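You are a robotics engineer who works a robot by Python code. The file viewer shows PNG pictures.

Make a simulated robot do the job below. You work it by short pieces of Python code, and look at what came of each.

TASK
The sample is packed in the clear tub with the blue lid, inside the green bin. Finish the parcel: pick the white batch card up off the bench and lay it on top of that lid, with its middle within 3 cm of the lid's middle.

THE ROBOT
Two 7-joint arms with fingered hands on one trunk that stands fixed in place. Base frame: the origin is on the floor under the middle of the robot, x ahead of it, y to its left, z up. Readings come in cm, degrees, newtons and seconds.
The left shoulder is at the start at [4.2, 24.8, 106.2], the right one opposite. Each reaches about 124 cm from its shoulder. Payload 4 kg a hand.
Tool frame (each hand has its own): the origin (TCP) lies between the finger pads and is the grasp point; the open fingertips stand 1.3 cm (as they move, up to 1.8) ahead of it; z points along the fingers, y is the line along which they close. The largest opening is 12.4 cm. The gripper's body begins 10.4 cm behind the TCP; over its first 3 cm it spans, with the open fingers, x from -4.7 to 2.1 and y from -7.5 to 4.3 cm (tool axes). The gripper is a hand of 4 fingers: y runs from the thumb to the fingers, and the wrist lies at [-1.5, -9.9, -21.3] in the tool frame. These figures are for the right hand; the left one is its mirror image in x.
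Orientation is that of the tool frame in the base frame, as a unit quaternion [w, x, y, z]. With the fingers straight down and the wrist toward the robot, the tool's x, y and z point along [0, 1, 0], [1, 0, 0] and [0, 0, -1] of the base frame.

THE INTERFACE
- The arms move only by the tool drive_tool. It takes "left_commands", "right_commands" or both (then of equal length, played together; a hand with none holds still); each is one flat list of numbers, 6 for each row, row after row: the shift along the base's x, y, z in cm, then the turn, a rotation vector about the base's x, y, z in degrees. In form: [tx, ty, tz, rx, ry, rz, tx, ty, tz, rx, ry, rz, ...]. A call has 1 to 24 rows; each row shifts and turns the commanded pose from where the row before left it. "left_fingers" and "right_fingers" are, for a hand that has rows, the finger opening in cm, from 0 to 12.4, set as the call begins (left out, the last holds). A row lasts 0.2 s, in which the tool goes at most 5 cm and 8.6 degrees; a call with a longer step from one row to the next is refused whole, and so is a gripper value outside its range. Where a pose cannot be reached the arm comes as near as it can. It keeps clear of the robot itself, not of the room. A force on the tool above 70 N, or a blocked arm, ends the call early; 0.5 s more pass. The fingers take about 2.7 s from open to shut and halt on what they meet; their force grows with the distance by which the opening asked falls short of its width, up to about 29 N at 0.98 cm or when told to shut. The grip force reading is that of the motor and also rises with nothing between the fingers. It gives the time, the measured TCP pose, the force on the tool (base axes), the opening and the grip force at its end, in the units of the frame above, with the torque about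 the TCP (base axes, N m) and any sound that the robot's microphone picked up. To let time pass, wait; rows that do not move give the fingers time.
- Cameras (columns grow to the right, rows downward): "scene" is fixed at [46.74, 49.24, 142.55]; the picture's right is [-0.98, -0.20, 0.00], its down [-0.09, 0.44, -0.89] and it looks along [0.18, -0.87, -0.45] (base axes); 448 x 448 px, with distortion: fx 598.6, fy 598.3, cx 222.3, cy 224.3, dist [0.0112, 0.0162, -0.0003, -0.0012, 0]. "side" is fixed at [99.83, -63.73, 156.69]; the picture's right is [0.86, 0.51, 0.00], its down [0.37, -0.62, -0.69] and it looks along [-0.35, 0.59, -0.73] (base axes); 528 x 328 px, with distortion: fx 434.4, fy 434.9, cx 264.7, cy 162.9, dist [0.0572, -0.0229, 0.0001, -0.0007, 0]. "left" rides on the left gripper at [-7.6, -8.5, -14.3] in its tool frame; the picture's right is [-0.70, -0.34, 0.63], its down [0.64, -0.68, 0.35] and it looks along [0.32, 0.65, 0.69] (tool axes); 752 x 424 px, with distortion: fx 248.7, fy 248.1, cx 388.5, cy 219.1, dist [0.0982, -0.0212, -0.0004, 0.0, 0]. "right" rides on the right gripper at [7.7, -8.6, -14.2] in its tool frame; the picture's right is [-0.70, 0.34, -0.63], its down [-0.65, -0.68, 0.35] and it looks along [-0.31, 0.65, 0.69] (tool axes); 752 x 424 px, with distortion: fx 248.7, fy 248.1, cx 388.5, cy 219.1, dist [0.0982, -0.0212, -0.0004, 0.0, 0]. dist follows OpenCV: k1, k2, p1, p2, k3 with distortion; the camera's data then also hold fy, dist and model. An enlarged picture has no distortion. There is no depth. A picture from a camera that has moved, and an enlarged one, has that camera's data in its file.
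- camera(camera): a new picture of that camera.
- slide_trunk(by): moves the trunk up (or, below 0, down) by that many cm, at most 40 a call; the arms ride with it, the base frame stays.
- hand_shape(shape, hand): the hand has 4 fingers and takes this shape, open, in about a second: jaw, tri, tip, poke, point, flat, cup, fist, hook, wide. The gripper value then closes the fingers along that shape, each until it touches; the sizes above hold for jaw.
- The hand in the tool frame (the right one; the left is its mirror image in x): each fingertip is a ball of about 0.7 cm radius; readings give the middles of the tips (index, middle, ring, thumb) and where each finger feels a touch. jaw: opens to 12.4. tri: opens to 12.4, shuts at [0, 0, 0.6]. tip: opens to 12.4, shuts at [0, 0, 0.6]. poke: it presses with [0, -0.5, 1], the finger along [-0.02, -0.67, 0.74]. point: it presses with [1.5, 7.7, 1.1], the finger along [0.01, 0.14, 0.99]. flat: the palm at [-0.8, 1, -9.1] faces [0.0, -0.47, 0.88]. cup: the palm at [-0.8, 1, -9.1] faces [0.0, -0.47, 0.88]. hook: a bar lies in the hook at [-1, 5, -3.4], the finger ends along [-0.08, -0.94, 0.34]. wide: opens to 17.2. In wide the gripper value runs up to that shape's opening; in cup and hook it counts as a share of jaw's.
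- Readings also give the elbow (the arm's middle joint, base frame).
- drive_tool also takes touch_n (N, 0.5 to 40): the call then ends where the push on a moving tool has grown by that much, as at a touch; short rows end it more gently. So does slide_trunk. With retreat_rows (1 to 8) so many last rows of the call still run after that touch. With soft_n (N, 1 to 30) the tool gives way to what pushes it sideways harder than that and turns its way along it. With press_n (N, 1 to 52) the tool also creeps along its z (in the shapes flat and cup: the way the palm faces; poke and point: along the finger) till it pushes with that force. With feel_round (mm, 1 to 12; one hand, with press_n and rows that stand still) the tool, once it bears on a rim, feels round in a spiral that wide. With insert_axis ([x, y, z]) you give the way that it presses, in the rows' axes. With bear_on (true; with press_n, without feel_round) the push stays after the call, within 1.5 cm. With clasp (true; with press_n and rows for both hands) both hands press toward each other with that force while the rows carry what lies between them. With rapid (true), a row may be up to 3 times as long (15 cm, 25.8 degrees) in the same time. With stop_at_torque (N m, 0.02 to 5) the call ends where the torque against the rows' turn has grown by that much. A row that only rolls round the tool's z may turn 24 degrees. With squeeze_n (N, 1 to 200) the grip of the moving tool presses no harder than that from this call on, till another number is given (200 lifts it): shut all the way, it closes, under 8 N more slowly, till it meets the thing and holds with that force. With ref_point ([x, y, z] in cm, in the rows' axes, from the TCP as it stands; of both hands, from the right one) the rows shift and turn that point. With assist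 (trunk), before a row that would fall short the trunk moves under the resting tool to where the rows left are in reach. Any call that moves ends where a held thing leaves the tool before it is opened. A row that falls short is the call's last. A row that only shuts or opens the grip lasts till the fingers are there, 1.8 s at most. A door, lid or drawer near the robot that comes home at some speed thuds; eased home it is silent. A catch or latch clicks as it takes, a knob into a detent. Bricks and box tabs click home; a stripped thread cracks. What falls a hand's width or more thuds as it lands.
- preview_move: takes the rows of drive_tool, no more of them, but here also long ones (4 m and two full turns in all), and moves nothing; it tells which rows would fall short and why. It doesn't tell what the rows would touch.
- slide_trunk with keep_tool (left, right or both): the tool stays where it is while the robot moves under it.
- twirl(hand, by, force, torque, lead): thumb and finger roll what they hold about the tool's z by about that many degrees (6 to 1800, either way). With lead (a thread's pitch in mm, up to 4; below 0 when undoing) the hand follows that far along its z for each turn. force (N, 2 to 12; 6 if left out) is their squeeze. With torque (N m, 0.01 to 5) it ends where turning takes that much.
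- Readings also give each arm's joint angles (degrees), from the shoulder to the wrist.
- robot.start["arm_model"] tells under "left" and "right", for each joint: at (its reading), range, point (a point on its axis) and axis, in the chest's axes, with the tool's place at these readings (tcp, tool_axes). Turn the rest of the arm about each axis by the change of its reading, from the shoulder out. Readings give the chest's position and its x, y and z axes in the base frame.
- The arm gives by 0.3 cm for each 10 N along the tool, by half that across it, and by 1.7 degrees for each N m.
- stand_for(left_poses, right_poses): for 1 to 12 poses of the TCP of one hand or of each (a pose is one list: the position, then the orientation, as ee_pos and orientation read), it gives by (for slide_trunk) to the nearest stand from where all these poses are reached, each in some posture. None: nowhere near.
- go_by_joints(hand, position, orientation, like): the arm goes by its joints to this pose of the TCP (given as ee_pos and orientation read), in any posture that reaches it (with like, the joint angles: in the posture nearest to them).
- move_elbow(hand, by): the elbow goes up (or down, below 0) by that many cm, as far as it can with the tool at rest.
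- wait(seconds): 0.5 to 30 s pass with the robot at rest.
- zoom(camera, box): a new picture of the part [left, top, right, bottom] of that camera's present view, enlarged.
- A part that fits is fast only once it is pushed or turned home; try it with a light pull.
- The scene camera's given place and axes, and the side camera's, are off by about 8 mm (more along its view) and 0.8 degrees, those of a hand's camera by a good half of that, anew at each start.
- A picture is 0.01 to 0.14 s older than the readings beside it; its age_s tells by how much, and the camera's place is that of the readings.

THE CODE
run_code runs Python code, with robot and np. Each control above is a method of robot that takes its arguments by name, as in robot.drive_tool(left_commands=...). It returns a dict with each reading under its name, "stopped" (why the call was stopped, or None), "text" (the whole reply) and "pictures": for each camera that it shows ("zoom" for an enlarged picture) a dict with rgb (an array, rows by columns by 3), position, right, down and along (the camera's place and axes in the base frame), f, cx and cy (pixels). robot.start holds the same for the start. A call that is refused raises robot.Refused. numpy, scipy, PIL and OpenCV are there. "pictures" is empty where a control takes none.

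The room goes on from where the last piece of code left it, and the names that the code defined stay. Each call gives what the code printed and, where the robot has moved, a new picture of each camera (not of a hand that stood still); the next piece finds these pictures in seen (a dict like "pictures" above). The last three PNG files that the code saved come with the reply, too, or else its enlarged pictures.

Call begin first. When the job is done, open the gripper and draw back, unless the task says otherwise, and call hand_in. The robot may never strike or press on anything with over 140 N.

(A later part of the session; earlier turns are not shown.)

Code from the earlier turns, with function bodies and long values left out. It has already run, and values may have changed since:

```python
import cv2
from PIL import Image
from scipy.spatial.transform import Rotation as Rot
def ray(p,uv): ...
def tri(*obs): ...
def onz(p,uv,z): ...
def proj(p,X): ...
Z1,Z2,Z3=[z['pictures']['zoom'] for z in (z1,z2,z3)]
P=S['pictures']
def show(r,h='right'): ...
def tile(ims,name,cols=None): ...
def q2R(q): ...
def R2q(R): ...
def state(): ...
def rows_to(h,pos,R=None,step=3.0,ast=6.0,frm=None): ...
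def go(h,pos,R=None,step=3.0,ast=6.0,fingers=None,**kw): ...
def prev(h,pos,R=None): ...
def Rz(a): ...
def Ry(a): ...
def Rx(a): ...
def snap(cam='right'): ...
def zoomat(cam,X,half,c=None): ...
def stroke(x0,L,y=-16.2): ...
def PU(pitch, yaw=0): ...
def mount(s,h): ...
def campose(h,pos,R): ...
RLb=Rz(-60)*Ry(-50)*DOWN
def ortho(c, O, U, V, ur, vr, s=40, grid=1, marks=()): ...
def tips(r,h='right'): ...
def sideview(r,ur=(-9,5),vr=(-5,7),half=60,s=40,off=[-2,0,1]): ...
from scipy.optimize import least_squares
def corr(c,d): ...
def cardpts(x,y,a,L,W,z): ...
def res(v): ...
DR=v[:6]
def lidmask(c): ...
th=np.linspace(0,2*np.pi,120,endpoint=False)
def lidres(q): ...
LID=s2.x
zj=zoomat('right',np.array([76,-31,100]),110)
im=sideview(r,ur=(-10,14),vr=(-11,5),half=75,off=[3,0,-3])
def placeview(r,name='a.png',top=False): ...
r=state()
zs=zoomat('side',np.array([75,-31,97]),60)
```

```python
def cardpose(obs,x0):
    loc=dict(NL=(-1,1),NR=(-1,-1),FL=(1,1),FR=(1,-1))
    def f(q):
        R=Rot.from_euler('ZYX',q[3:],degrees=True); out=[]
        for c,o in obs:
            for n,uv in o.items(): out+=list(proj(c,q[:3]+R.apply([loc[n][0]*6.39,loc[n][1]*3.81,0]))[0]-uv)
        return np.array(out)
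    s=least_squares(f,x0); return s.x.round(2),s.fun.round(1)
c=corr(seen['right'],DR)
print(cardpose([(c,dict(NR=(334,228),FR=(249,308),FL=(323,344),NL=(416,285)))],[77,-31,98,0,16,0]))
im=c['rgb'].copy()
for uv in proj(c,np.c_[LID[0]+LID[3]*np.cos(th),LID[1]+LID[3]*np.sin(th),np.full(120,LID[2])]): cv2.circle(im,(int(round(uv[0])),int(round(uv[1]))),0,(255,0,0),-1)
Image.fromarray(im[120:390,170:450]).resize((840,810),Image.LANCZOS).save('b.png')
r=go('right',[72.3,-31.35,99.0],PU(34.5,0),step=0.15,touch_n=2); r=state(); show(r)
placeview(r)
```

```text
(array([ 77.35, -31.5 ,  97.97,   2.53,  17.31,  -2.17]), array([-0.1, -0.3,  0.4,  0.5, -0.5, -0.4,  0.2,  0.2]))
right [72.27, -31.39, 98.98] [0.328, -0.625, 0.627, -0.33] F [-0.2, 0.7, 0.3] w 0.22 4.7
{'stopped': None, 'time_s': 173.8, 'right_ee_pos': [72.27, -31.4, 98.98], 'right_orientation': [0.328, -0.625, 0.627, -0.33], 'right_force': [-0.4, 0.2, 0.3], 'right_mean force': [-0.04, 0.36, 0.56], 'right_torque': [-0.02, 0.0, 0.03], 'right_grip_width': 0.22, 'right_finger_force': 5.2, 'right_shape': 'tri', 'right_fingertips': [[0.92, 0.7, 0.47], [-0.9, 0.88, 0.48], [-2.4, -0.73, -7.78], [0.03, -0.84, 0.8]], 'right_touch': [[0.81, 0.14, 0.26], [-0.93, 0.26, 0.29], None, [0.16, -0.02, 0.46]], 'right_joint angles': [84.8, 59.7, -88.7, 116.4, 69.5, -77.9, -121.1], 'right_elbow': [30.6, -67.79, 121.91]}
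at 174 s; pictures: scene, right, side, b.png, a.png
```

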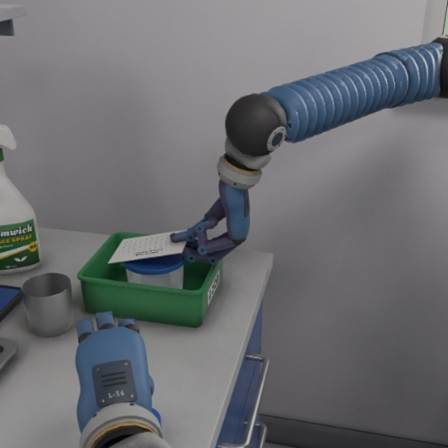

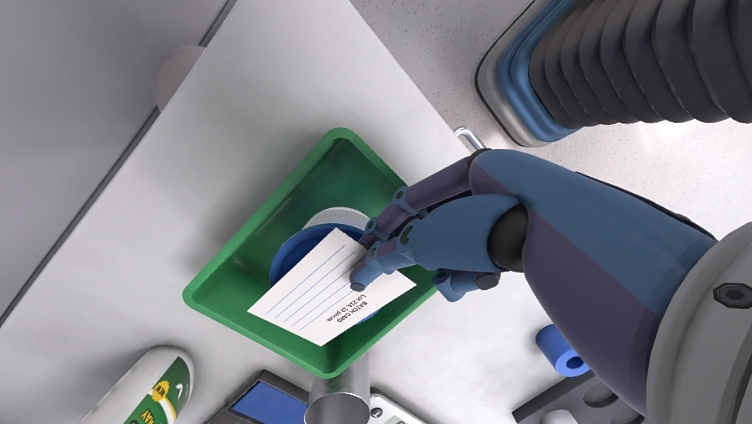

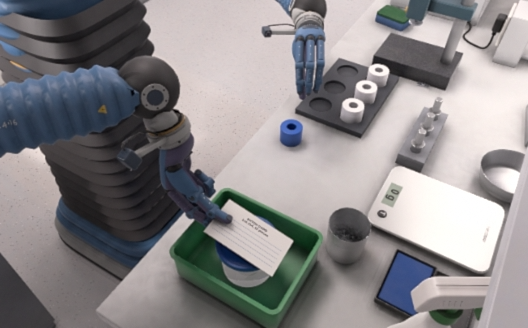

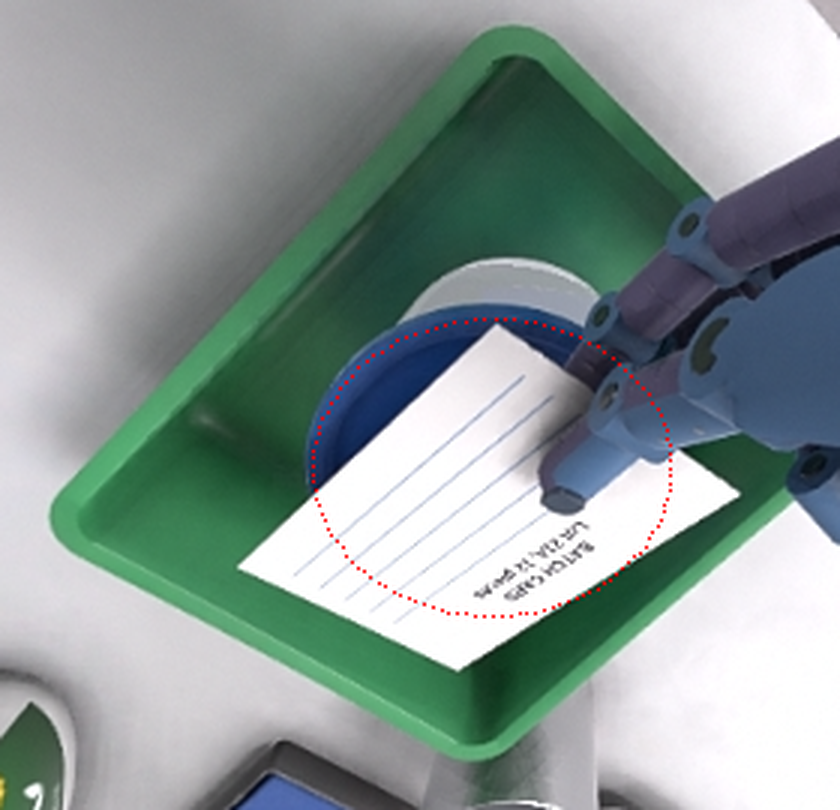

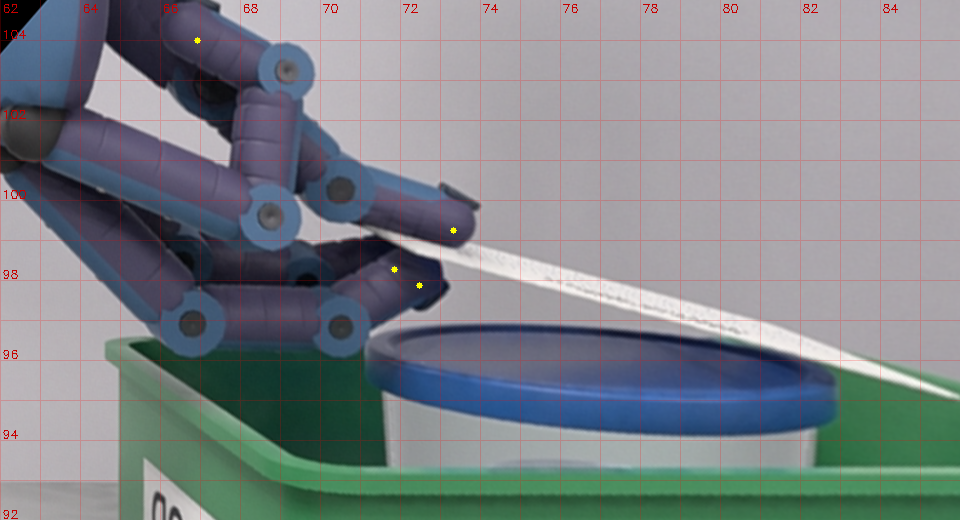

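```python
def setF(x,z,p,w,y=-31.35):
    R=PU(p,0); T=np.array([x,y,z])-R.apply([0,w/2+0.7,0.48])
    r=go('right',T,R,step=0.2,ast=1.5,fingers=w,touch_n=4)
    print('   tips',tips(r)[[0,1,3]].round(2).tolist(),r.get('right_touch')); return r
prev('right',[72,-31.3,98.5],PU(68,0))
setF(72.2,98.06,35,0.8)
setF(72.2,97.85,42,1.3)
setF(72.15,97.5,50,1.9)
r=state(); show(r); placeview(r)
```

```text
every row is in reach
right fingertips at the last pose, as now bent (base frame): [[71.6, -32.2, 97.8], [71.4, -30.4, 97.7], [69.8, -28.9, 106.0], [73.1, -31.3, 98.2]]
right [72.44, -31.32, 99.19] [-0.327, 0.629, -0.625, 0.326] F [0.4, 0.6, 0.1] w 0.66 0.0
   tips [[72.24, -32.19, 98.16], [72.22, -30.4, 98.05], [73.57, -31.28, 99.64]] None
right [72.82, -31.3, 99.21] [0.288, -0.646, 0.647, -0.284] F [-0.5, 0.4, -0.2] w 1.19 0.1
   tips [[72.29, -32.19, 97.91], [72.31, -30.37, 97.99], [74.2, -31.16, 99.69]] None
right [73.11, -31.33, 98.97] [0.241, -0.663, 0.665, -0.245] F [-0.6, -0.3, 0.0] w 1.76 0.0
   tips [[72.24, -32.24, 97.52], [72.26, -30.41, 97.53], [74.86, -31.28, 99.57]] None
{'stopped': None, 'time_s': 178.2, 'right_ee_pos': [73.09, -31.35, 98.99], 'right_orientation': [0.24, -0.663, 0.665, -0.245], 'right_force': [0.8, 0.3, 0.3], 'right_mean force': [-0.06, 0.03, -0.25], 'right_torque': [-0.01, 0.01, 0.0], 'right_grip_width': 1.76, 'right_finger_force': 0.0, 'right_shape': 'tri', 'right_fingertips': [[0.91, 1.6, 0.55], [-0.92, 1.58, 0.55], [-2.4, -1.05, -6.7], [-0.06, -1.73, 0.67]], 'right_joint angles': [87.5, 55.1, -88.7, 107.2, 84.8, -87.4, -127.5], 'right_elbow': [33.84, -65.3, 122.81]}
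at 178 s; pictures: scene, right, side, a.png
```

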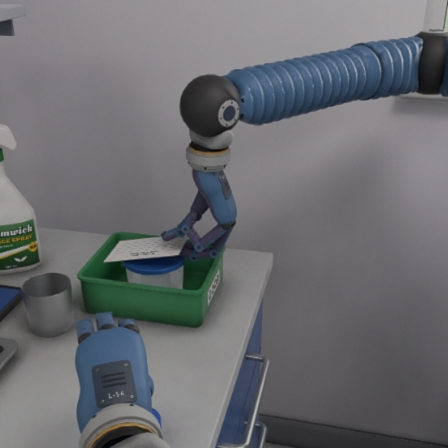

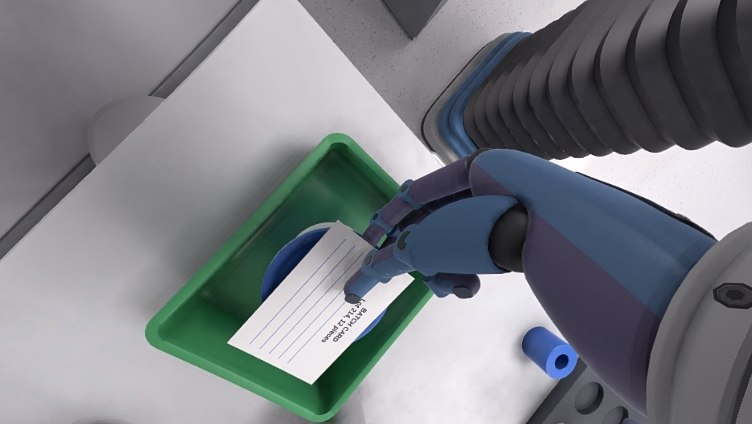

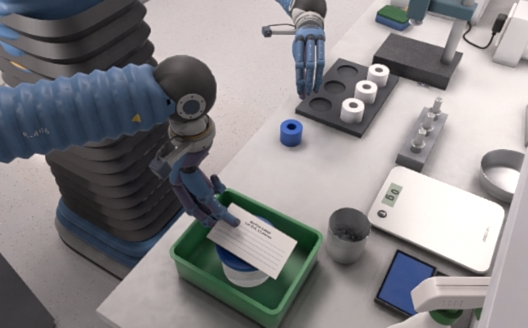

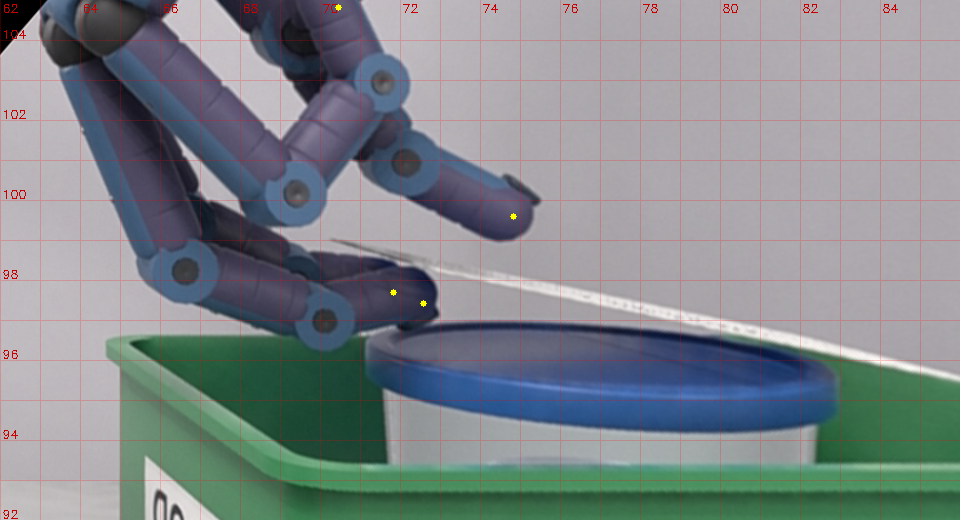

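```python
c=corr(seen['right'],DR)
print(cardpose([(c,dict(NR=(338,221),FR=(227,343),FL=(311,385)))],[77,-31,98,0,12,0]))
setF(71.8,97.1,54,2.3)
setF(71.1,96.8,57,2.3)
r=state(); placeview(r)
```

```text
(array([ 78.14, -31.41,  97.11,   2.03,  12.52,   1.23]), array([ 0., -0., -0., -0., -0.,  0.]))
right [72.94, -31.48, 98.56] [-0.219, 0.673, -0.672, 0.216] F [-0.5, 0.4, -0.6] w 2.19 0.1
   tips [[71.8, -32.39, 97.14], [71.8, -30.57, 97.1], [74.87, -31.37, 99.13]] None
right [72.51, -31.3, 98.24] [-0.202, 0.679, -0.676, 0.205] F [0.5, -0.5, -0.5] w 2.19 0.0
   tips [[71.31, -32.22, 96.87], [71.31, -30.4, 96.82], [74.46, -31.18, 98.73]] None
at 181 s; pictures: scene, right, side, a.png
```

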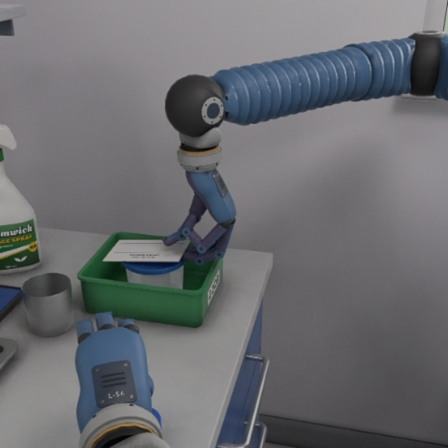

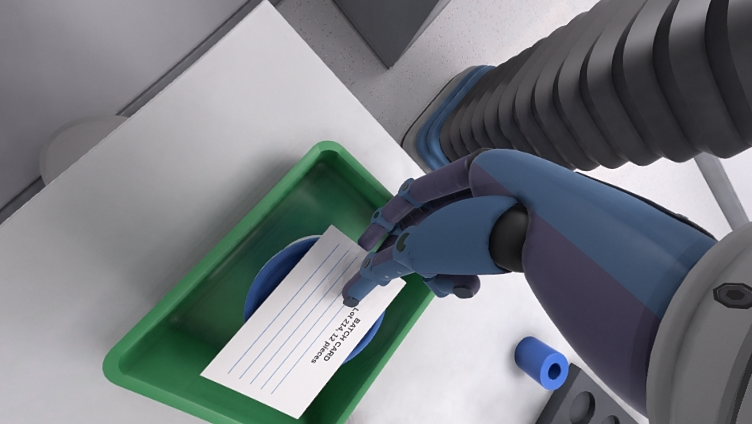

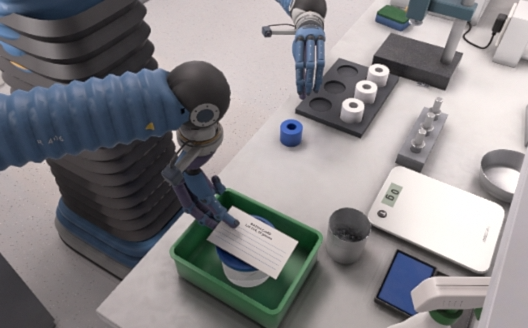

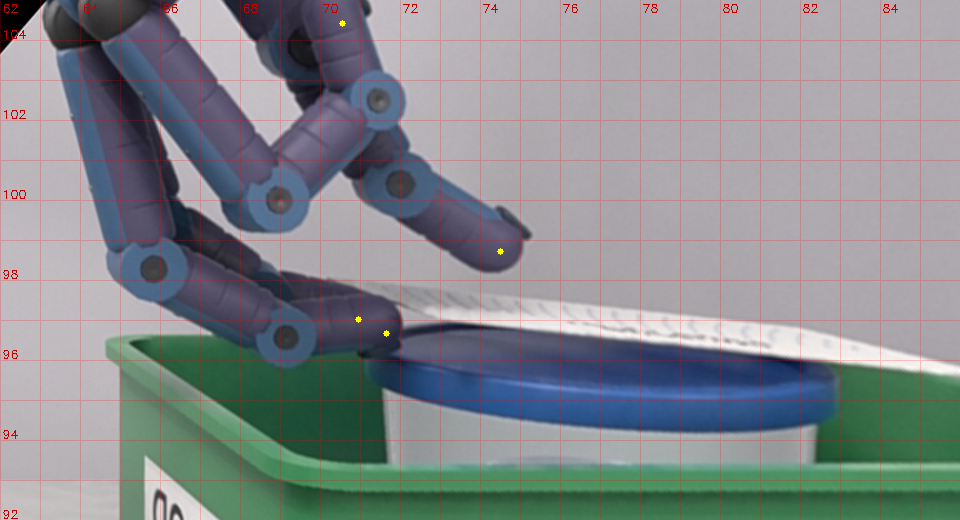

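```python
setF(70.2,96.7,58,2.3)
r=state(); placeview(r)
```

```text
right [71.45, -31.36, 98.13] [0.192, -0.678, 0.682, -0.193] F [0.4, 0.6, 1.0] w 2.19 0.0
   tips [[70.2, -32.26, 96.8], [70.21, -30.44, 96.75], [73.42, -31.26, 98.56]] None
at 183 s; pictures: scene, right, side, a.png
```

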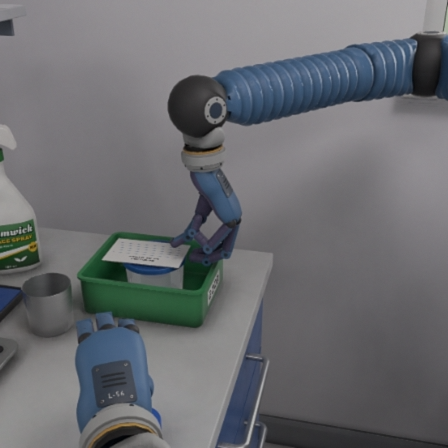

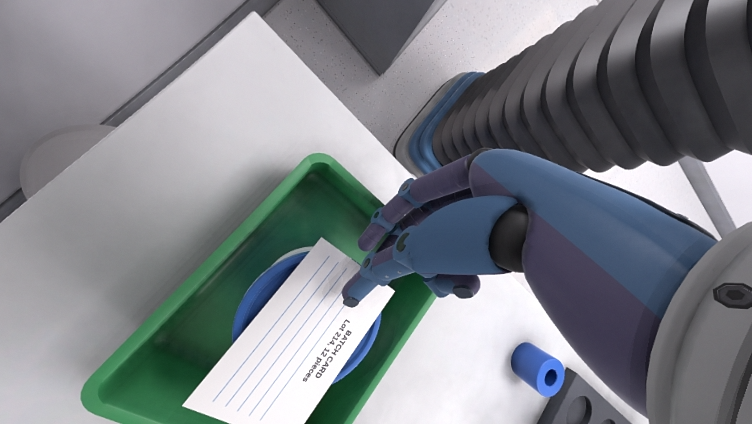

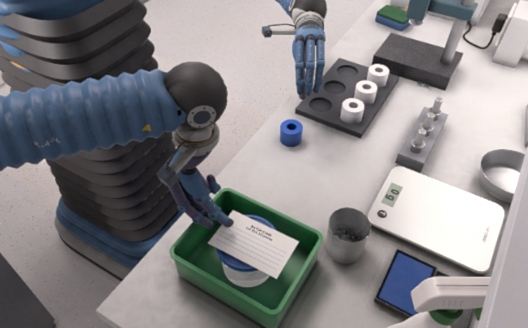

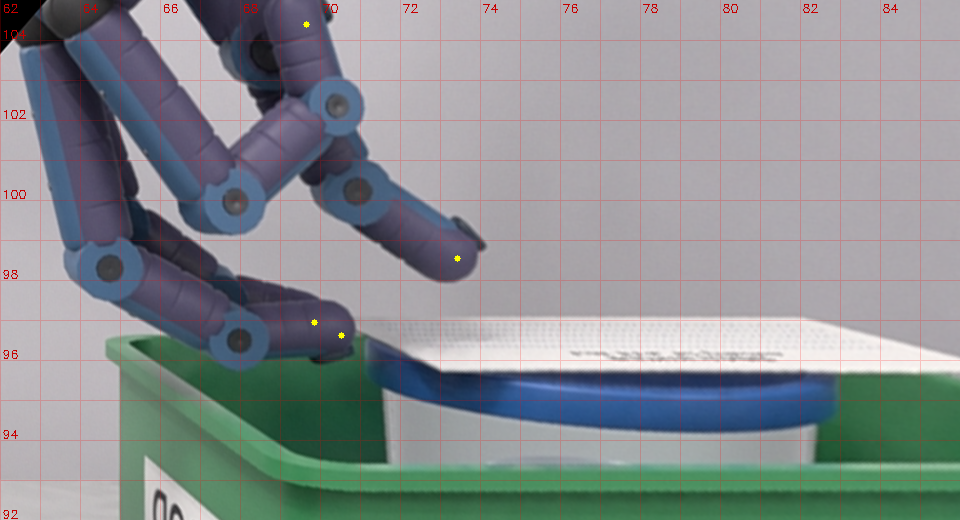

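```python
r=go('right',[71.0,-31.35,101],None,step=0.5)
r=go('right',[67,-27,110],PU(45,0),step=1.5,ast=3,fingers=8); r=state()
zk=zoomat('right',np.array([77,-31.3,96]),80)
zs=zoomat('side',np.array([77,-31,96]),45)
zt=zoomat('scene',np.array([77,-31,95]),60)
Image.fromarray(zk['rgb']).save('a.png');Image.fromarray(zs['rgb']).save('b.png');Image.fromarray(zt['rgb']).save('c.png')
```

```text
right [71.05, -31.45, 100.95] [0.192, -0.679, 0.683, -0.192] F [0.1, -0.5, -0.3] w 2.19 0.0
right [66.8, -27.0, 110.1] [-0.271, 0.653, -0.652, 0.274] F [0.4, -0.1, 0.7] w 7.91 0.1
at 187 s; pictures: scene, right, side, a.png, b.png, c.png
```

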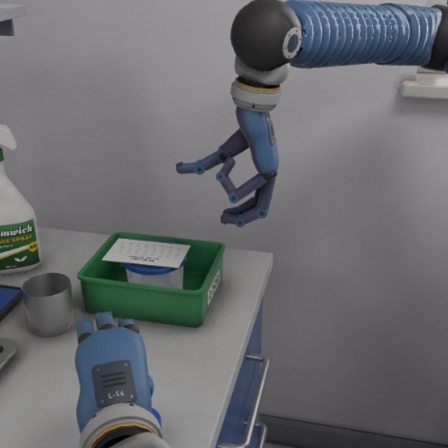

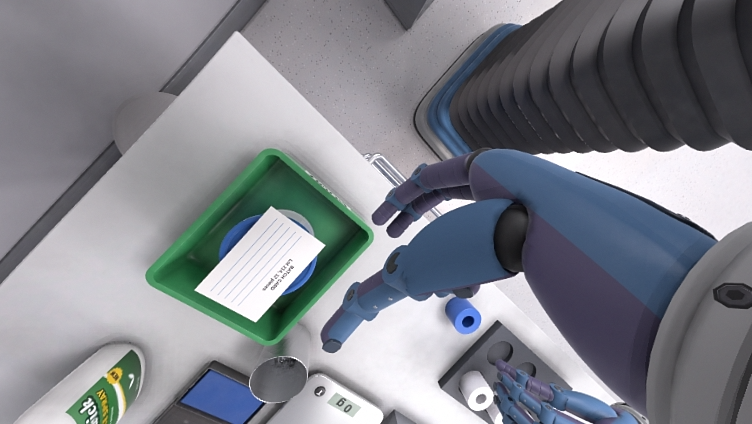

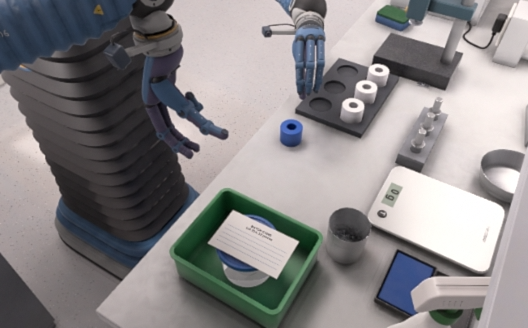

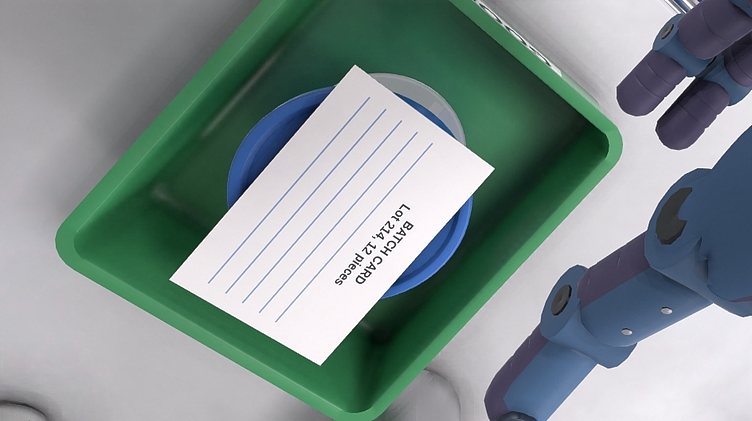

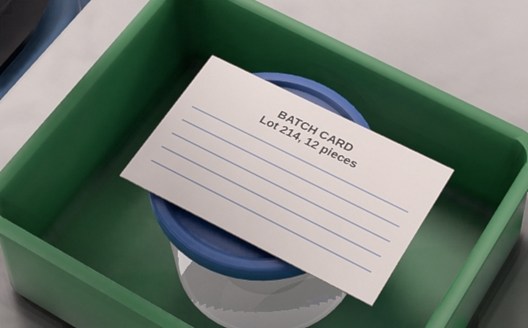

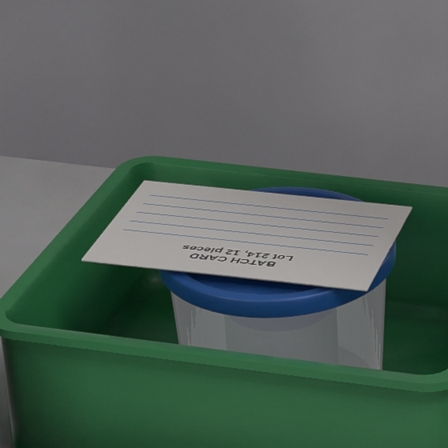

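```python
ck=corr(zk,DR)
cp=np.array([onz(ck,uv,96.0) for uv in [(356,65),(494,169),(321,365),(169,279)]]); print('hand cam card',cp.mean(0),'lid',LID[:2], np.linalg.norm(cp.mean(0)[:2]-LID[:2]))
cs=np.array([onz(zs,uv,96.0) for uv in [(212,55),(454,171),(372,306),(120,175)]]).mean(0)
ls=np.array([onz(Z2,uv,96.0) for uv in [(182,168),(299,168),(241,120),(241,216)]]).mean(0); print('side cam',cs,ls,np.linalg.norm(cs-ls))
cs=np.array([onz(zt,uv,96.0) for uv in [(144,180),(412,207),(367,291),(81,260)]]).mean(0)
ls=np.array([onz(Z1,uv,96.0) for uv in [(130,90),(289,86),(209,50),(209,125)]]).mean(0); print('scene cam',cs,ls,np.linalg.norm(cs-ls))
r=go('right',[57,-36,118],PU(45,0),step=2,fingers=12.4)
r=go('left',[60,14,112],RLb,step=2)
r=robot.drive_tool(left_commands=[0]*6,left_fingers=12.4)
robot.wait(seconds=3); r=state()
a=robot.camera(camera='side')['pictures']['side']['rgb']; b=robot.camera(camera='scene')['pictures']['scene']['rgb']
tile([P['side']['rgb'],a],'a.png'); tile([P['scene']['rgb'],b],'b.png')
zs2=zoomat('side',np.array([77,-31,96]),45); Image.fromarray(zs2['rgb']).save('c.png')
```

```text
hand cam card [ 78.2575 -31.28    96.    ] lid [ 76.85300808 -31.308572  ] 1.4047825179033213
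side cam [ 77.9775 -30.8375  96.    ] [ 76.94   -30.9575  96.    ] 1.0444167032367824
scene cam [ 75.1825 -28.83    96.    ] [ 73.8325 -28.2825  96.    ] 1.4567965712480189
right [57.16, -35.96, 117.86] [-0.272, 0.654, -0.654, 0.267] F [0.5, 0.1, -0.7] w 12.39 0.1
left [59.98, 13.7, 111.96] [0.409, 0.874, 0.237, 0.112] F [-1.0, -0.1, 0.3] w 2.1 0.1
at 197 s; pictures: scene, right, left, side, a.png, b.png, c.png
```

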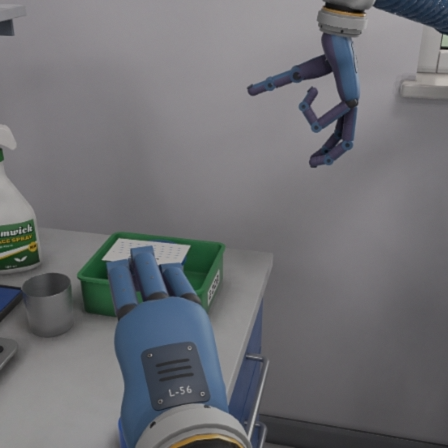

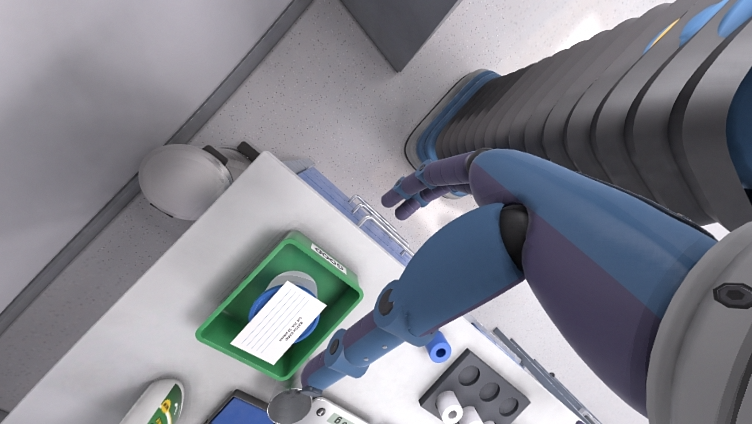

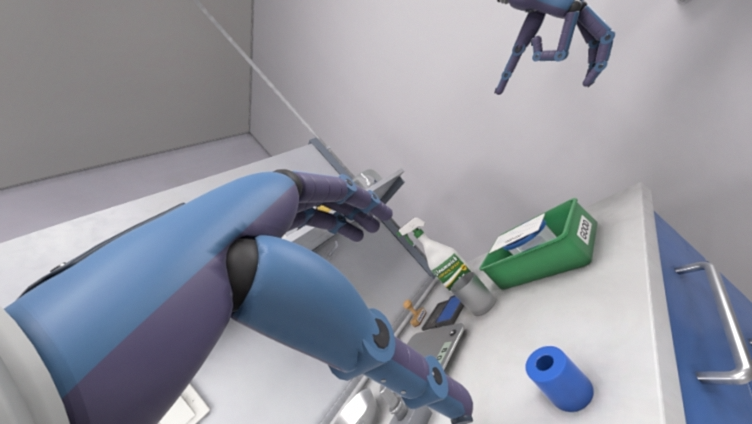

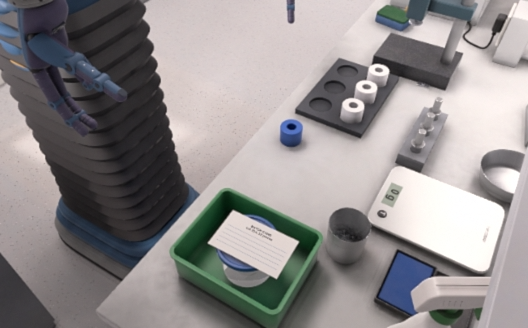

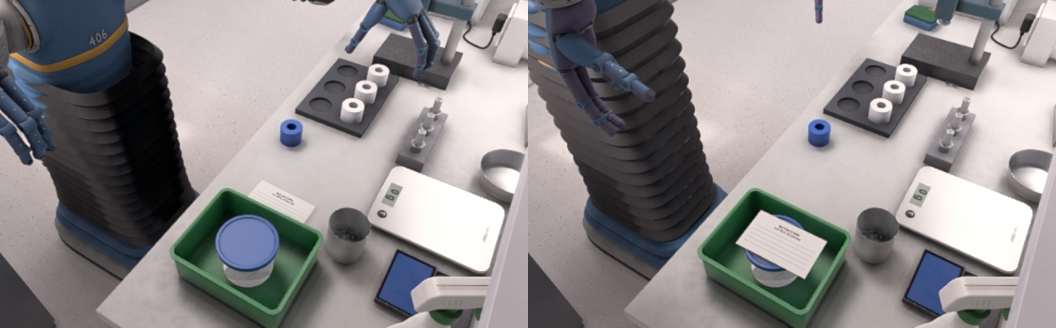

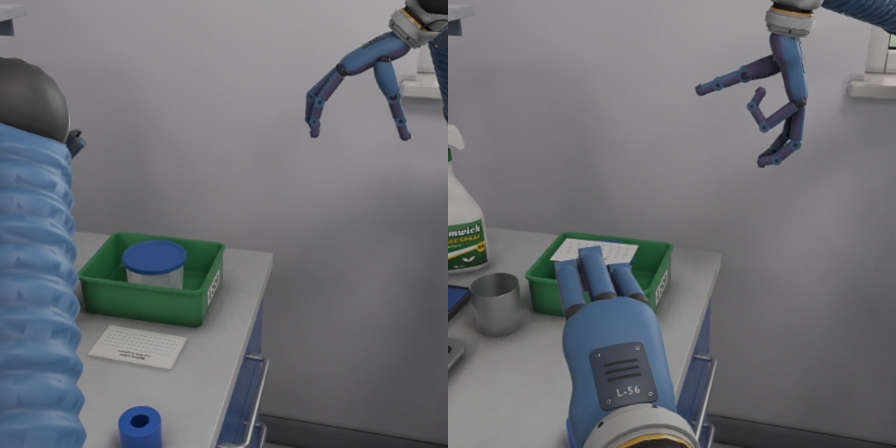

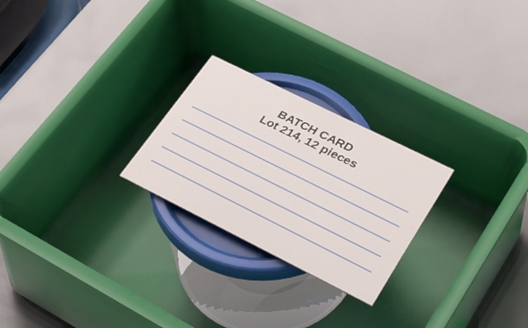

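Request:
hand_in()

```text
Handed in.
```

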